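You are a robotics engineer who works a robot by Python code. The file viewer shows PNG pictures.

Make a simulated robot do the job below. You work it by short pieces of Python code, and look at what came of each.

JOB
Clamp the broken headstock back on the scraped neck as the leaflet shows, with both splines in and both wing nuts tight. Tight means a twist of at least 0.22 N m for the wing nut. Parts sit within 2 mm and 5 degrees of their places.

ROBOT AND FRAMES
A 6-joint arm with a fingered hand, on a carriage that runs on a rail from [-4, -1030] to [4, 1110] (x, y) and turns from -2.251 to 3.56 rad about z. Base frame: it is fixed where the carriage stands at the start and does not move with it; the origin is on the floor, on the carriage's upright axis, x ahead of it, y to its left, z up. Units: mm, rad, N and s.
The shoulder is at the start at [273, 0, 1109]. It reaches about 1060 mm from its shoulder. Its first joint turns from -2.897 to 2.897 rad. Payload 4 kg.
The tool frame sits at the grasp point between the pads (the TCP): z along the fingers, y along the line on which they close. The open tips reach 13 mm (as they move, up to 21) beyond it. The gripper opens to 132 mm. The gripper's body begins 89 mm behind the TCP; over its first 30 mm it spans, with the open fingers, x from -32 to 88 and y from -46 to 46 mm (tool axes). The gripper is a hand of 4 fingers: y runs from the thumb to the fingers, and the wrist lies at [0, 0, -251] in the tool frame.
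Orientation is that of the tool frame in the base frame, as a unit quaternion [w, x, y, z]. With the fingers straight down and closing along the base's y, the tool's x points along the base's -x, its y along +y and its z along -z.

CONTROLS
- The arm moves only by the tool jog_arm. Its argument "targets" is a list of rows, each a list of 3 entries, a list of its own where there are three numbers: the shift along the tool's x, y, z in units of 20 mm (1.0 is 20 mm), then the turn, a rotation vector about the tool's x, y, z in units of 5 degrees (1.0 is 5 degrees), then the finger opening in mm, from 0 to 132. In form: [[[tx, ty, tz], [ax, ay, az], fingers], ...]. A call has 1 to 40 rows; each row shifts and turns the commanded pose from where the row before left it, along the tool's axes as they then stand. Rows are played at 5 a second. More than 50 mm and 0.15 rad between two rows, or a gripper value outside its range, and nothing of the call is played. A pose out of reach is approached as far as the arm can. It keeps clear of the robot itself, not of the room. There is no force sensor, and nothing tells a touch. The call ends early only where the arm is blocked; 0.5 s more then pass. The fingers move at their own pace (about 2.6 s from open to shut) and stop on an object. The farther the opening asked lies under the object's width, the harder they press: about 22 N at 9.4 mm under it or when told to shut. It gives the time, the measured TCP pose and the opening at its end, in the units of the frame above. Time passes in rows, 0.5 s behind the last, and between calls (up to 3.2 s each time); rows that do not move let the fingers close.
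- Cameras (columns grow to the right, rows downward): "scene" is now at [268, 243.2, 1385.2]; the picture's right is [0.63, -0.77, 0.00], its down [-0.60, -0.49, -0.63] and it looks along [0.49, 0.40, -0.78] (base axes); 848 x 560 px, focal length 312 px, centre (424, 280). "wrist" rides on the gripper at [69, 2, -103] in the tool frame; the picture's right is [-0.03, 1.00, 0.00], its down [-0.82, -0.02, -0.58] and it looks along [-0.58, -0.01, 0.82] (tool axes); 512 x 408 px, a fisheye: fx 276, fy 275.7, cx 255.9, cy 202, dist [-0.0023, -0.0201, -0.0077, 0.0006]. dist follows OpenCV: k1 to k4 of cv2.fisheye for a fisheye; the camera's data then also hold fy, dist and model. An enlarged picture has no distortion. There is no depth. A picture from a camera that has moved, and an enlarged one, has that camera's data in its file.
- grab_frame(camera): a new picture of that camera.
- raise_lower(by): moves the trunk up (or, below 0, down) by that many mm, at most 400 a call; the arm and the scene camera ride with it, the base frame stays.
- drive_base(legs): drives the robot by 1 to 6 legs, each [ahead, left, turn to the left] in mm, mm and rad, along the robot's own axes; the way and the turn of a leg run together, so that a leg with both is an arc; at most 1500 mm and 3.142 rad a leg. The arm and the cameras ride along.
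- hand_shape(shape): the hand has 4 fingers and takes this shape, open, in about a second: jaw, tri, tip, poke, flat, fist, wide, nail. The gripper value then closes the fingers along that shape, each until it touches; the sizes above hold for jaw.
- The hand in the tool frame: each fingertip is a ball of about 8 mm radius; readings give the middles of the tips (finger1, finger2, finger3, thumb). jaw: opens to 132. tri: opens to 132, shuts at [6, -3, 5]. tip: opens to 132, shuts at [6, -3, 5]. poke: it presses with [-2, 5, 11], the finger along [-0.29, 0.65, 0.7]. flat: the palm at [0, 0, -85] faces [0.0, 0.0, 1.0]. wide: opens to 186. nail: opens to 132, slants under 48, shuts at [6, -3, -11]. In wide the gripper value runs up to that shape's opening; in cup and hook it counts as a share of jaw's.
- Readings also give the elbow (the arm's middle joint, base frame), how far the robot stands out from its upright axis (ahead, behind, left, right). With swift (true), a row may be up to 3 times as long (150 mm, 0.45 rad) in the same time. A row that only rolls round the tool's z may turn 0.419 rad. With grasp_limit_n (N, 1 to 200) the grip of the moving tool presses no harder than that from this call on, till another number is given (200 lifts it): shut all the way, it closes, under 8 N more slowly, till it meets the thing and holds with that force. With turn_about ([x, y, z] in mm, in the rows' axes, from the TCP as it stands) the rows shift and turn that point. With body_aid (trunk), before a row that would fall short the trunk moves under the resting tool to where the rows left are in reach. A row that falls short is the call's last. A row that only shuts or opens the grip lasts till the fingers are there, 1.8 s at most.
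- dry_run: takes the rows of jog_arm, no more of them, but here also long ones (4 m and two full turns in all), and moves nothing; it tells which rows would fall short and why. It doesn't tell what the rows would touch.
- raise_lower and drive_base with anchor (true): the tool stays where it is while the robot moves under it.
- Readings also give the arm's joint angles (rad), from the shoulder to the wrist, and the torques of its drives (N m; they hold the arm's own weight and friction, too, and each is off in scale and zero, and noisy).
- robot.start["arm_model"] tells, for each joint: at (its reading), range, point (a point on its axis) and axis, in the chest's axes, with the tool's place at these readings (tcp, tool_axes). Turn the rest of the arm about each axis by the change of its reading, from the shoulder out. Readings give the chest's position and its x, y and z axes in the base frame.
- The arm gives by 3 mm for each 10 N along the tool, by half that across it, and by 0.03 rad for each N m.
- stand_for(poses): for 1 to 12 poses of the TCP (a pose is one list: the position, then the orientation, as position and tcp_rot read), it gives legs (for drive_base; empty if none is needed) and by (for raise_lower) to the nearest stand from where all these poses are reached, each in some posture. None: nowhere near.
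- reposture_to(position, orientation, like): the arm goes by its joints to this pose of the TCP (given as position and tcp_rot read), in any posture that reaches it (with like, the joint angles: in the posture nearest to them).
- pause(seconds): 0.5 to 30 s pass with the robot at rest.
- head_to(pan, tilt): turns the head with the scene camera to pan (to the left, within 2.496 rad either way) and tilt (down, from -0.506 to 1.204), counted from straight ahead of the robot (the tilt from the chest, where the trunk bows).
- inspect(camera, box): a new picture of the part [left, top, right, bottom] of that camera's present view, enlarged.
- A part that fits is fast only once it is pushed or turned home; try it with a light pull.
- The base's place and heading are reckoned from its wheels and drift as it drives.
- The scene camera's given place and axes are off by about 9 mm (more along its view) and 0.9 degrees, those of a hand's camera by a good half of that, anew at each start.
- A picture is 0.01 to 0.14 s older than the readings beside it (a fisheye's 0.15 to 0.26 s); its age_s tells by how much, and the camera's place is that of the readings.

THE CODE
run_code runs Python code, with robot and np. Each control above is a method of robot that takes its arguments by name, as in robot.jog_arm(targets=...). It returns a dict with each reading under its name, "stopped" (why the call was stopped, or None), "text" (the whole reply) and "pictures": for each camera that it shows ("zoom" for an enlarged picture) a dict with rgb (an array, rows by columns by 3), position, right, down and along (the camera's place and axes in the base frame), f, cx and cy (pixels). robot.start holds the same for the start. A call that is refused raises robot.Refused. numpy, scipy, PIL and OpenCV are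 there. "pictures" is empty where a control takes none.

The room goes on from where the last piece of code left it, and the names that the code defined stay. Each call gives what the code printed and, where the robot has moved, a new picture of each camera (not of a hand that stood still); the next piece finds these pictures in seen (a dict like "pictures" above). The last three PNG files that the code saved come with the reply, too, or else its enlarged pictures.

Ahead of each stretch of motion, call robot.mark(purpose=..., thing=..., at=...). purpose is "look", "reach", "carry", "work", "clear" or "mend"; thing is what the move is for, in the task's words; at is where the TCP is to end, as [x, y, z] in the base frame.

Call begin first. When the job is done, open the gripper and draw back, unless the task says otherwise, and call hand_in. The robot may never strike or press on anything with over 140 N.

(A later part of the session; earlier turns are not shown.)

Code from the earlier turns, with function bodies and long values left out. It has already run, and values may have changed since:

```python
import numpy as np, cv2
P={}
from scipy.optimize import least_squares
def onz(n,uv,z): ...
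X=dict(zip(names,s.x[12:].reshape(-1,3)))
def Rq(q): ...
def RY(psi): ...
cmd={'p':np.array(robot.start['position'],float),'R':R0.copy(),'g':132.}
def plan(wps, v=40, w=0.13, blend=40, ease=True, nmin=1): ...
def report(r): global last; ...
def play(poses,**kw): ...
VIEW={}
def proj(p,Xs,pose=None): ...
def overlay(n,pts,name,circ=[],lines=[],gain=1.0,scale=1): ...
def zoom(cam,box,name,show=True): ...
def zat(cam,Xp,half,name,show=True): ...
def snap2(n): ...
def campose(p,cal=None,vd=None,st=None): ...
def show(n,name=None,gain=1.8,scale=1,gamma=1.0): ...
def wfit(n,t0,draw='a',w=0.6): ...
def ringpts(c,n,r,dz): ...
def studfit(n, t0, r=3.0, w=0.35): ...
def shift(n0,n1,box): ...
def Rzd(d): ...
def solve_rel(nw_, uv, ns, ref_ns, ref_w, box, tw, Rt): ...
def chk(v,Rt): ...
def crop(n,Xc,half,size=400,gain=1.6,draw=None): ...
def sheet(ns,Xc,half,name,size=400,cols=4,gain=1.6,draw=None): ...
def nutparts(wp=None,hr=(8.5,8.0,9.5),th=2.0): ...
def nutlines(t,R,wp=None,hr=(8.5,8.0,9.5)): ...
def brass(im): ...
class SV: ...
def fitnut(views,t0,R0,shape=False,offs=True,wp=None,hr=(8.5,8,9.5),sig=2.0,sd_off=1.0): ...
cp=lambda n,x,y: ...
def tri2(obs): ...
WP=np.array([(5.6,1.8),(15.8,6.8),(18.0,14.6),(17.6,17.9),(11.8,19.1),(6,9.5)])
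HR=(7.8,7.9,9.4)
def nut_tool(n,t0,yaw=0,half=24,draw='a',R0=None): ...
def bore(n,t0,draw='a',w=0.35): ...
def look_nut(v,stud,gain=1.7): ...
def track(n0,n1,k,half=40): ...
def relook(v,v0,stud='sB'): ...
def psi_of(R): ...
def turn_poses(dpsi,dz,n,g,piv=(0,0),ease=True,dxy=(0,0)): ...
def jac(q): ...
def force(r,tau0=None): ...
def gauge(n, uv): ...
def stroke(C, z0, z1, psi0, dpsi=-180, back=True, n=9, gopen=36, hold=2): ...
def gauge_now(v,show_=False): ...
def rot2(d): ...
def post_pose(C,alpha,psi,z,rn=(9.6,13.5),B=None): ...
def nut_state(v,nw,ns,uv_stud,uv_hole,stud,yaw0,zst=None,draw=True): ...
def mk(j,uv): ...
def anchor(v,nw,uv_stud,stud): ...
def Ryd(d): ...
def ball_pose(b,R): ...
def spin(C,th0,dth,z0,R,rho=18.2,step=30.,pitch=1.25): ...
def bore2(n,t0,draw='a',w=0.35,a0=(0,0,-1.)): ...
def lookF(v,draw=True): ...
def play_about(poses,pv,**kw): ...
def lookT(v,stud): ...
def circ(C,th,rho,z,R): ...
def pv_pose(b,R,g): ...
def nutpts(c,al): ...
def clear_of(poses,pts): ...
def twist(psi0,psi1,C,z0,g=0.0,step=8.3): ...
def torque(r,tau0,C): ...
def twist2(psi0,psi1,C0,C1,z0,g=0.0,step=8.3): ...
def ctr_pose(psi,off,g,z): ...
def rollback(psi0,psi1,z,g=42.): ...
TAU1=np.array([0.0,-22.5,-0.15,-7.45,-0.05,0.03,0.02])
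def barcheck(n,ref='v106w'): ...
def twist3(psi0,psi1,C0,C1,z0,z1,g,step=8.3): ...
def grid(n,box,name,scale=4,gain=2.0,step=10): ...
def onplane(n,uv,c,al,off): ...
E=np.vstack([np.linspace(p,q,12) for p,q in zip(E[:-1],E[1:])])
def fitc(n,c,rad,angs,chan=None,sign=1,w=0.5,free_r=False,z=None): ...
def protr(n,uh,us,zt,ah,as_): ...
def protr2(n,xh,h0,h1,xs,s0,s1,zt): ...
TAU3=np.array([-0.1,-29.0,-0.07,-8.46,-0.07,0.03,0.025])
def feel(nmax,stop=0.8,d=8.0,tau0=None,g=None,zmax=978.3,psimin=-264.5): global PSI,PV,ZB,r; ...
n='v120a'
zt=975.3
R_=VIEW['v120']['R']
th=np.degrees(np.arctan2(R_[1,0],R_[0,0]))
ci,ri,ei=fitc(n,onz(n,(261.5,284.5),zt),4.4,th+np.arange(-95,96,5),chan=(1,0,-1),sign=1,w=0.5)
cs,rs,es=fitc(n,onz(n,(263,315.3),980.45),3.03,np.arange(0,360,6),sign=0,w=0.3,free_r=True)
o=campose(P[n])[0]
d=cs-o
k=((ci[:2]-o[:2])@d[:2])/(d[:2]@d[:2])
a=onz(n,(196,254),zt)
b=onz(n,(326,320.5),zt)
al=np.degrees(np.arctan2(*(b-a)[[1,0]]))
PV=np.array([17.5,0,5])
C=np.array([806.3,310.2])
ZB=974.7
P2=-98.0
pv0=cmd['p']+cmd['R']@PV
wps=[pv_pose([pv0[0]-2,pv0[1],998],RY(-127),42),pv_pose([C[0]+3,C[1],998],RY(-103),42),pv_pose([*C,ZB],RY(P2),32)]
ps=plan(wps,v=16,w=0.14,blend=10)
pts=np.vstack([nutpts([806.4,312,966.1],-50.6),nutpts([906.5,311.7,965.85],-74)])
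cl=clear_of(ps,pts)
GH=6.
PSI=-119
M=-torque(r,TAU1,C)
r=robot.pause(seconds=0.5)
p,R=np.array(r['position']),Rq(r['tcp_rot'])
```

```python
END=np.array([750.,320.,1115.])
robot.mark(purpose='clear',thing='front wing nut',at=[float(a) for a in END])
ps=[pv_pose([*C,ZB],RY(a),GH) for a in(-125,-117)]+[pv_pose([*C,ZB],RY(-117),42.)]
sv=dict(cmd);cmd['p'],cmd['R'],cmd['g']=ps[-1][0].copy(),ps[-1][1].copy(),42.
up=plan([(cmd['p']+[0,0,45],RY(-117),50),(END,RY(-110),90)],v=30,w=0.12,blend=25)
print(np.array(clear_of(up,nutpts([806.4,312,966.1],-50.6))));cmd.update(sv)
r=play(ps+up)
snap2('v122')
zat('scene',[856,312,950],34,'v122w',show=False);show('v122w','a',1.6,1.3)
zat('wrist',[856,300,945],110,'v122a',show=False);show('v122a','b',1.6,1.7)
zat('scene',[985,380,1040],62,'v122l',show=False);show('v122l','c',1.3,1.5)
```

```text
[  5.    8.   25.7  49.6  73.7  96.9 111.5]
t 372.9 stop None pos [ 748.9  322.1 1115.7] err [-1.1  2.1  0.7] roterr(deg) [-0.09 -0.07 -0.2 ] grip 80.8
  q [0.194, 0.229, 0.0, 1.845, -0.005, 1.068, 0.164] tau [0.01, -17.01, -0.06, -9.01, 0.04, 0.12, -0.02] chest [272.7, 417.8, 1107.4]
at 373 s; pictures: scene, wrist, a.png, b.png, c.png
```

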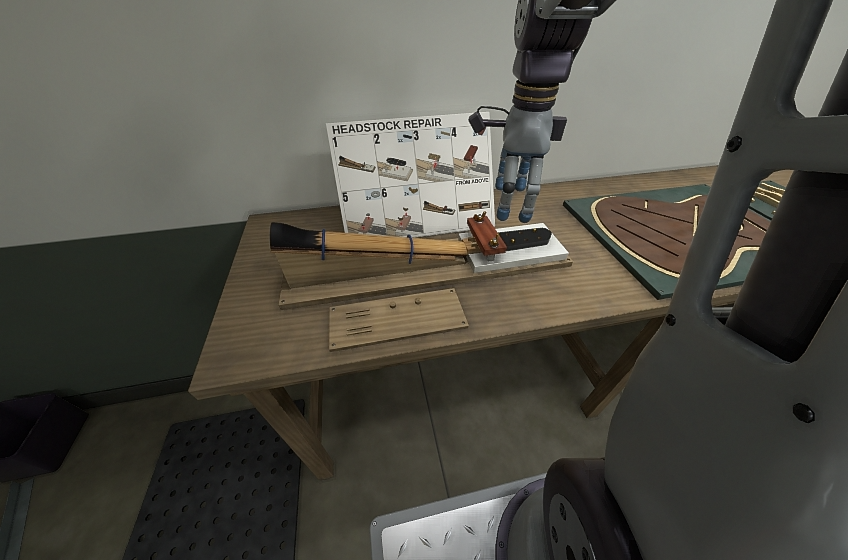

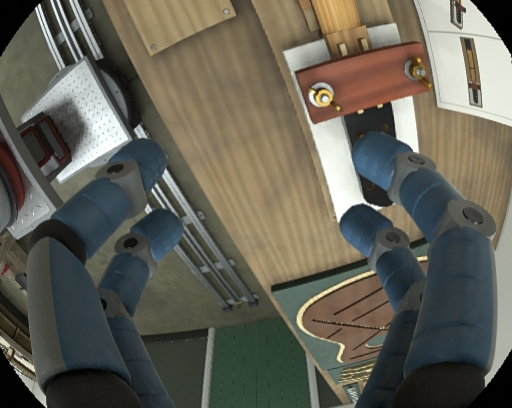

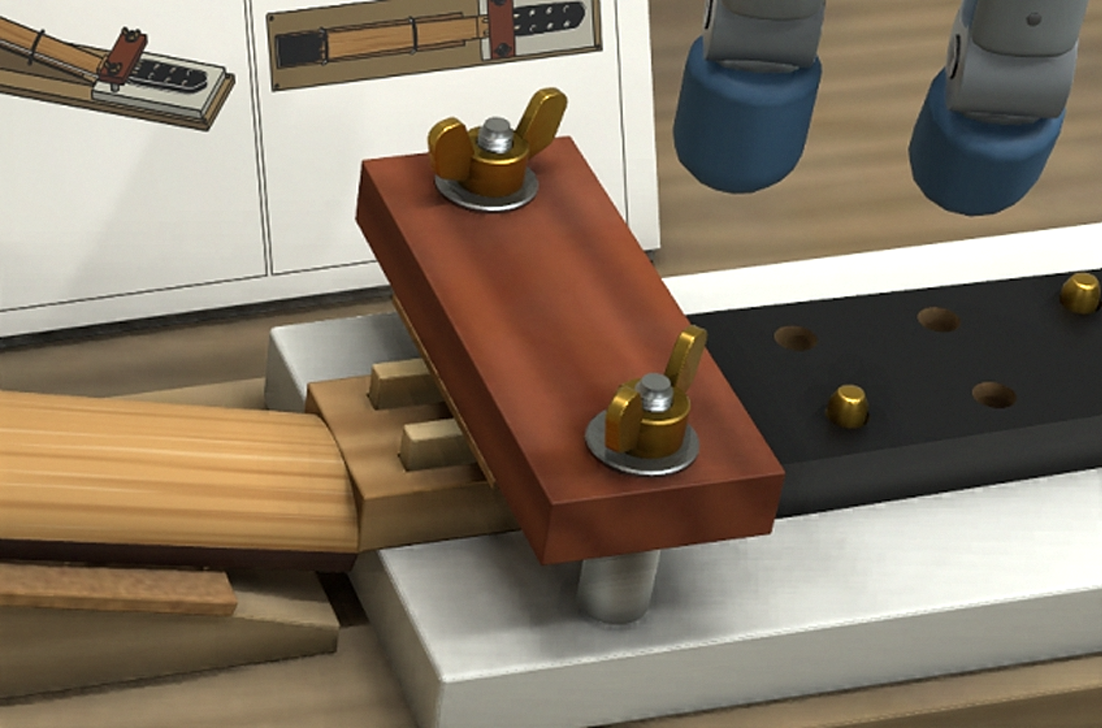

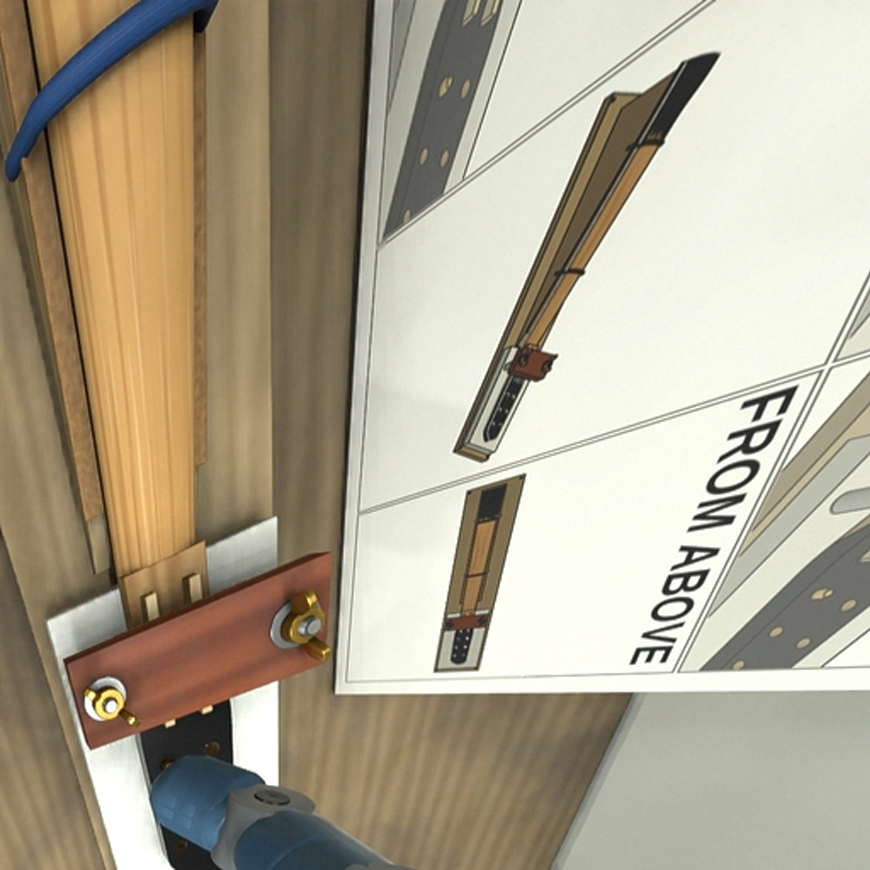

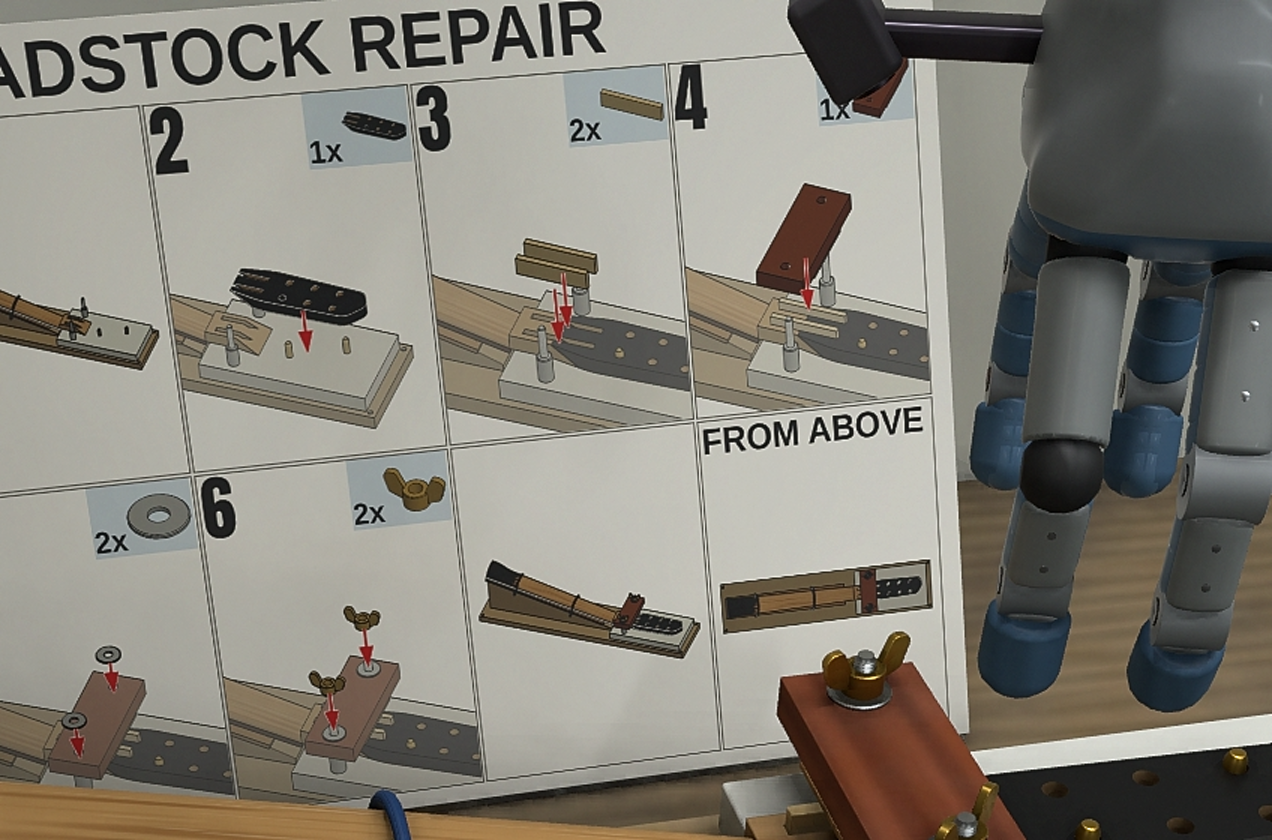

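```python
for n,hub,zw,u0 in(('v113a',(805.83,312.62),966.3,(243,218)),('v120a',(906.38,311.01),966.0,(259,227))):
    R_=VIEW[n[:4]]['R'];th=np.degrees(np.arctan2(R_[1,0],R_[0,0]))
    c,rad,e=fitc(n,onz(n,u0,zw),11.9,th+np.r_[np.arange(-75,76,4)],chan=(-1,0,1),sign=-1,w=1.2,free_r=True)
    print(n,'washer',c.round(2),'r',round(rad,2),'off stud',(c[:2]-hub).round(2),e)
zat('wrist',[856,312,965],62,'v122b',show=False);show('v122b','a',1.6,1.7)
zoom('scene',[315,275,485,360],'v122t',False);show('v122t','b',1.6)
zat('scene',[856,240,935],24,'v122h',show=False);show('v122h','c',1.8)
print(onz('v113a',(313/1.4,667/1.4),964.5),onz('v120a',(0,0),964.5))
```

```text
v113a washer [805.87 313.31 966.3 ] r 12.38 off stud [0.04 0.69] 0.055234219833921294
v120a washer [907.43 312.16 966.  ] r 11.83 off stud [1.05 1.15] 0.1306807487132069
[790.71 287.35 964.5 ] [905.83 342.68 964.5 ]
at 373 s; pictures: a.png, b.png, c.png
```

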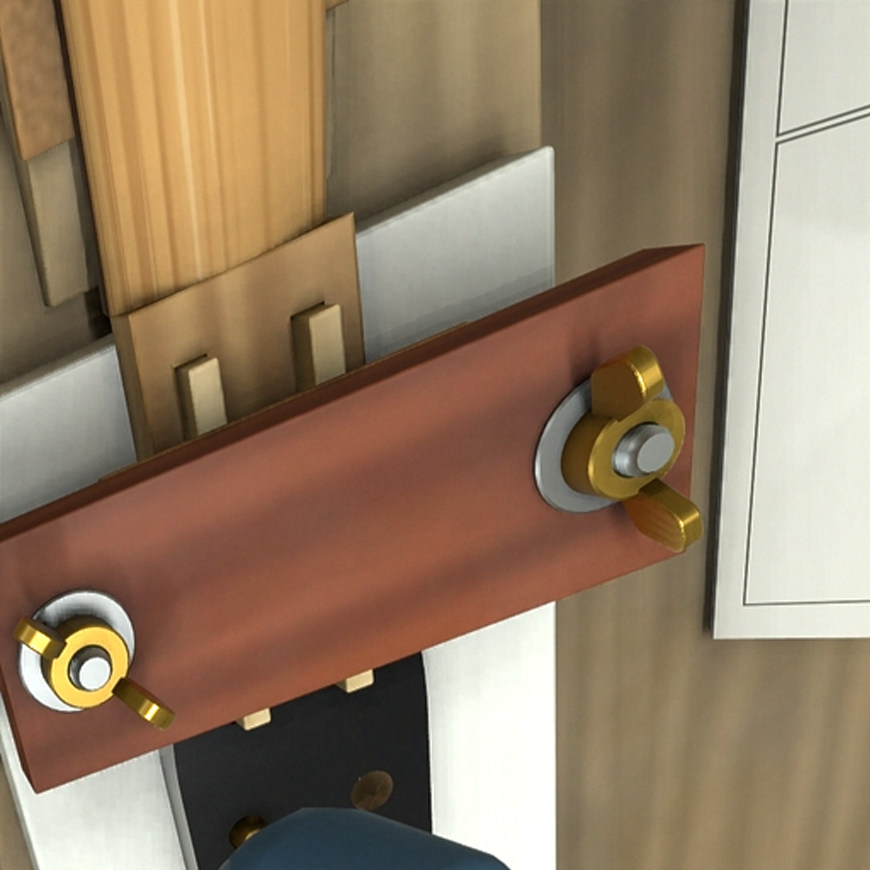

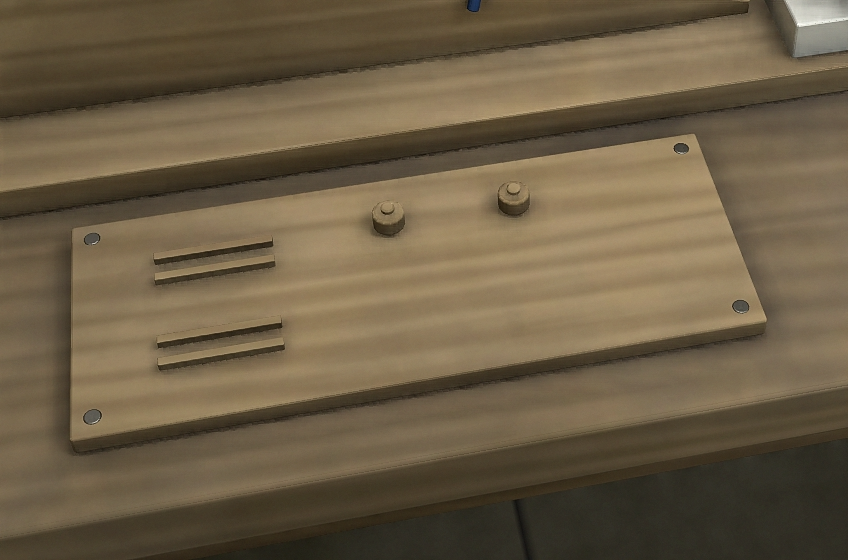

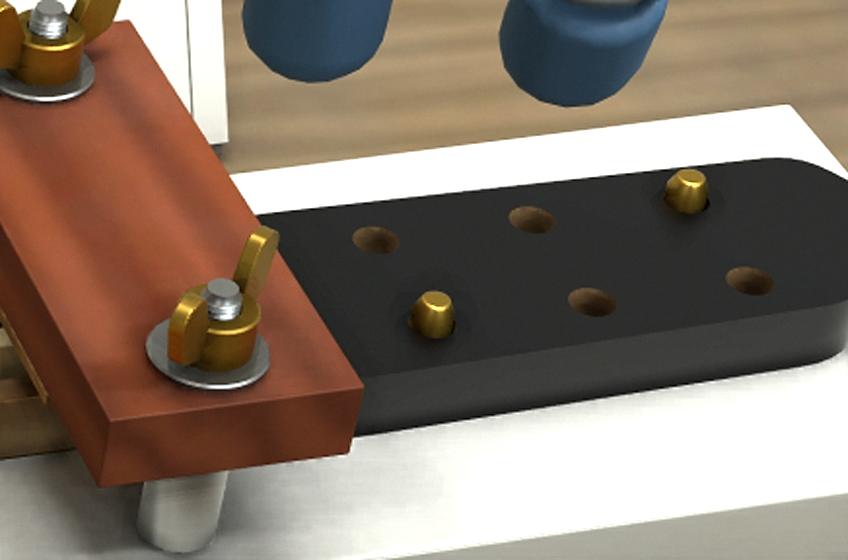

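```python
def wfit(n,U,hub,z0,z1,rad=None):
    U=np.array(U,float)/1.4;t=np.linspace(0,2*np.pi,180)
    def f(x):
        rr=x[2] if rad is None else rad
        Q=np.vstack([np.c_[x[0]+rr*np.cos(t),x[1]+rr*np.sin(t),0*t+z] for z in(z0,z1)]);H=cv2.convexHull(proj(P[n],Q).astype(np.float32))
        return np.r_[[cv2.pointPolygonTest(H,(float(u[0]),float(u[1])),True) for u in U],1e-3*(x[2]-12)]
    s=least_squares(f,[hub[0],hub[1],12.],diff_step=1e-5,jac=lambda x:np.array([(f(x+0.05*e)-f(x-0.05*e))/0.1 for e in np.eye(3)]).T)
    print(n,'off',(s.x[:2]-hub).round(2),'r',s.x[2].round(2),'res px',np.abs(s.fun).max().round(1))
wfit('v120a',[(205,245),(250,189),(300,163),(360,152),(420,160),(480,196),(520,250),(534,310),(525,363),(507,400),(213,400),(230,425),(252,446)],np.array([906.38,311.01]),964.5,965.9)
wfit('v113a',[(172,258),(215,190),(270,155),(335,143),(410,157),(465,198),(500,255),(509,310),(491,378),(192,400),(210,422),(233,441)],np.array([805.83,312.62]),964.7,966.1)
```

```text
v120a off [0.47 0.72] r 11.8 res px 1.3
v113a off [0.1  0.82] r 11.81 res px 0.7
at 373 s; pictures: none, as the robot has not moved
```

Request:
hand_in()

```text
Handed in.
```

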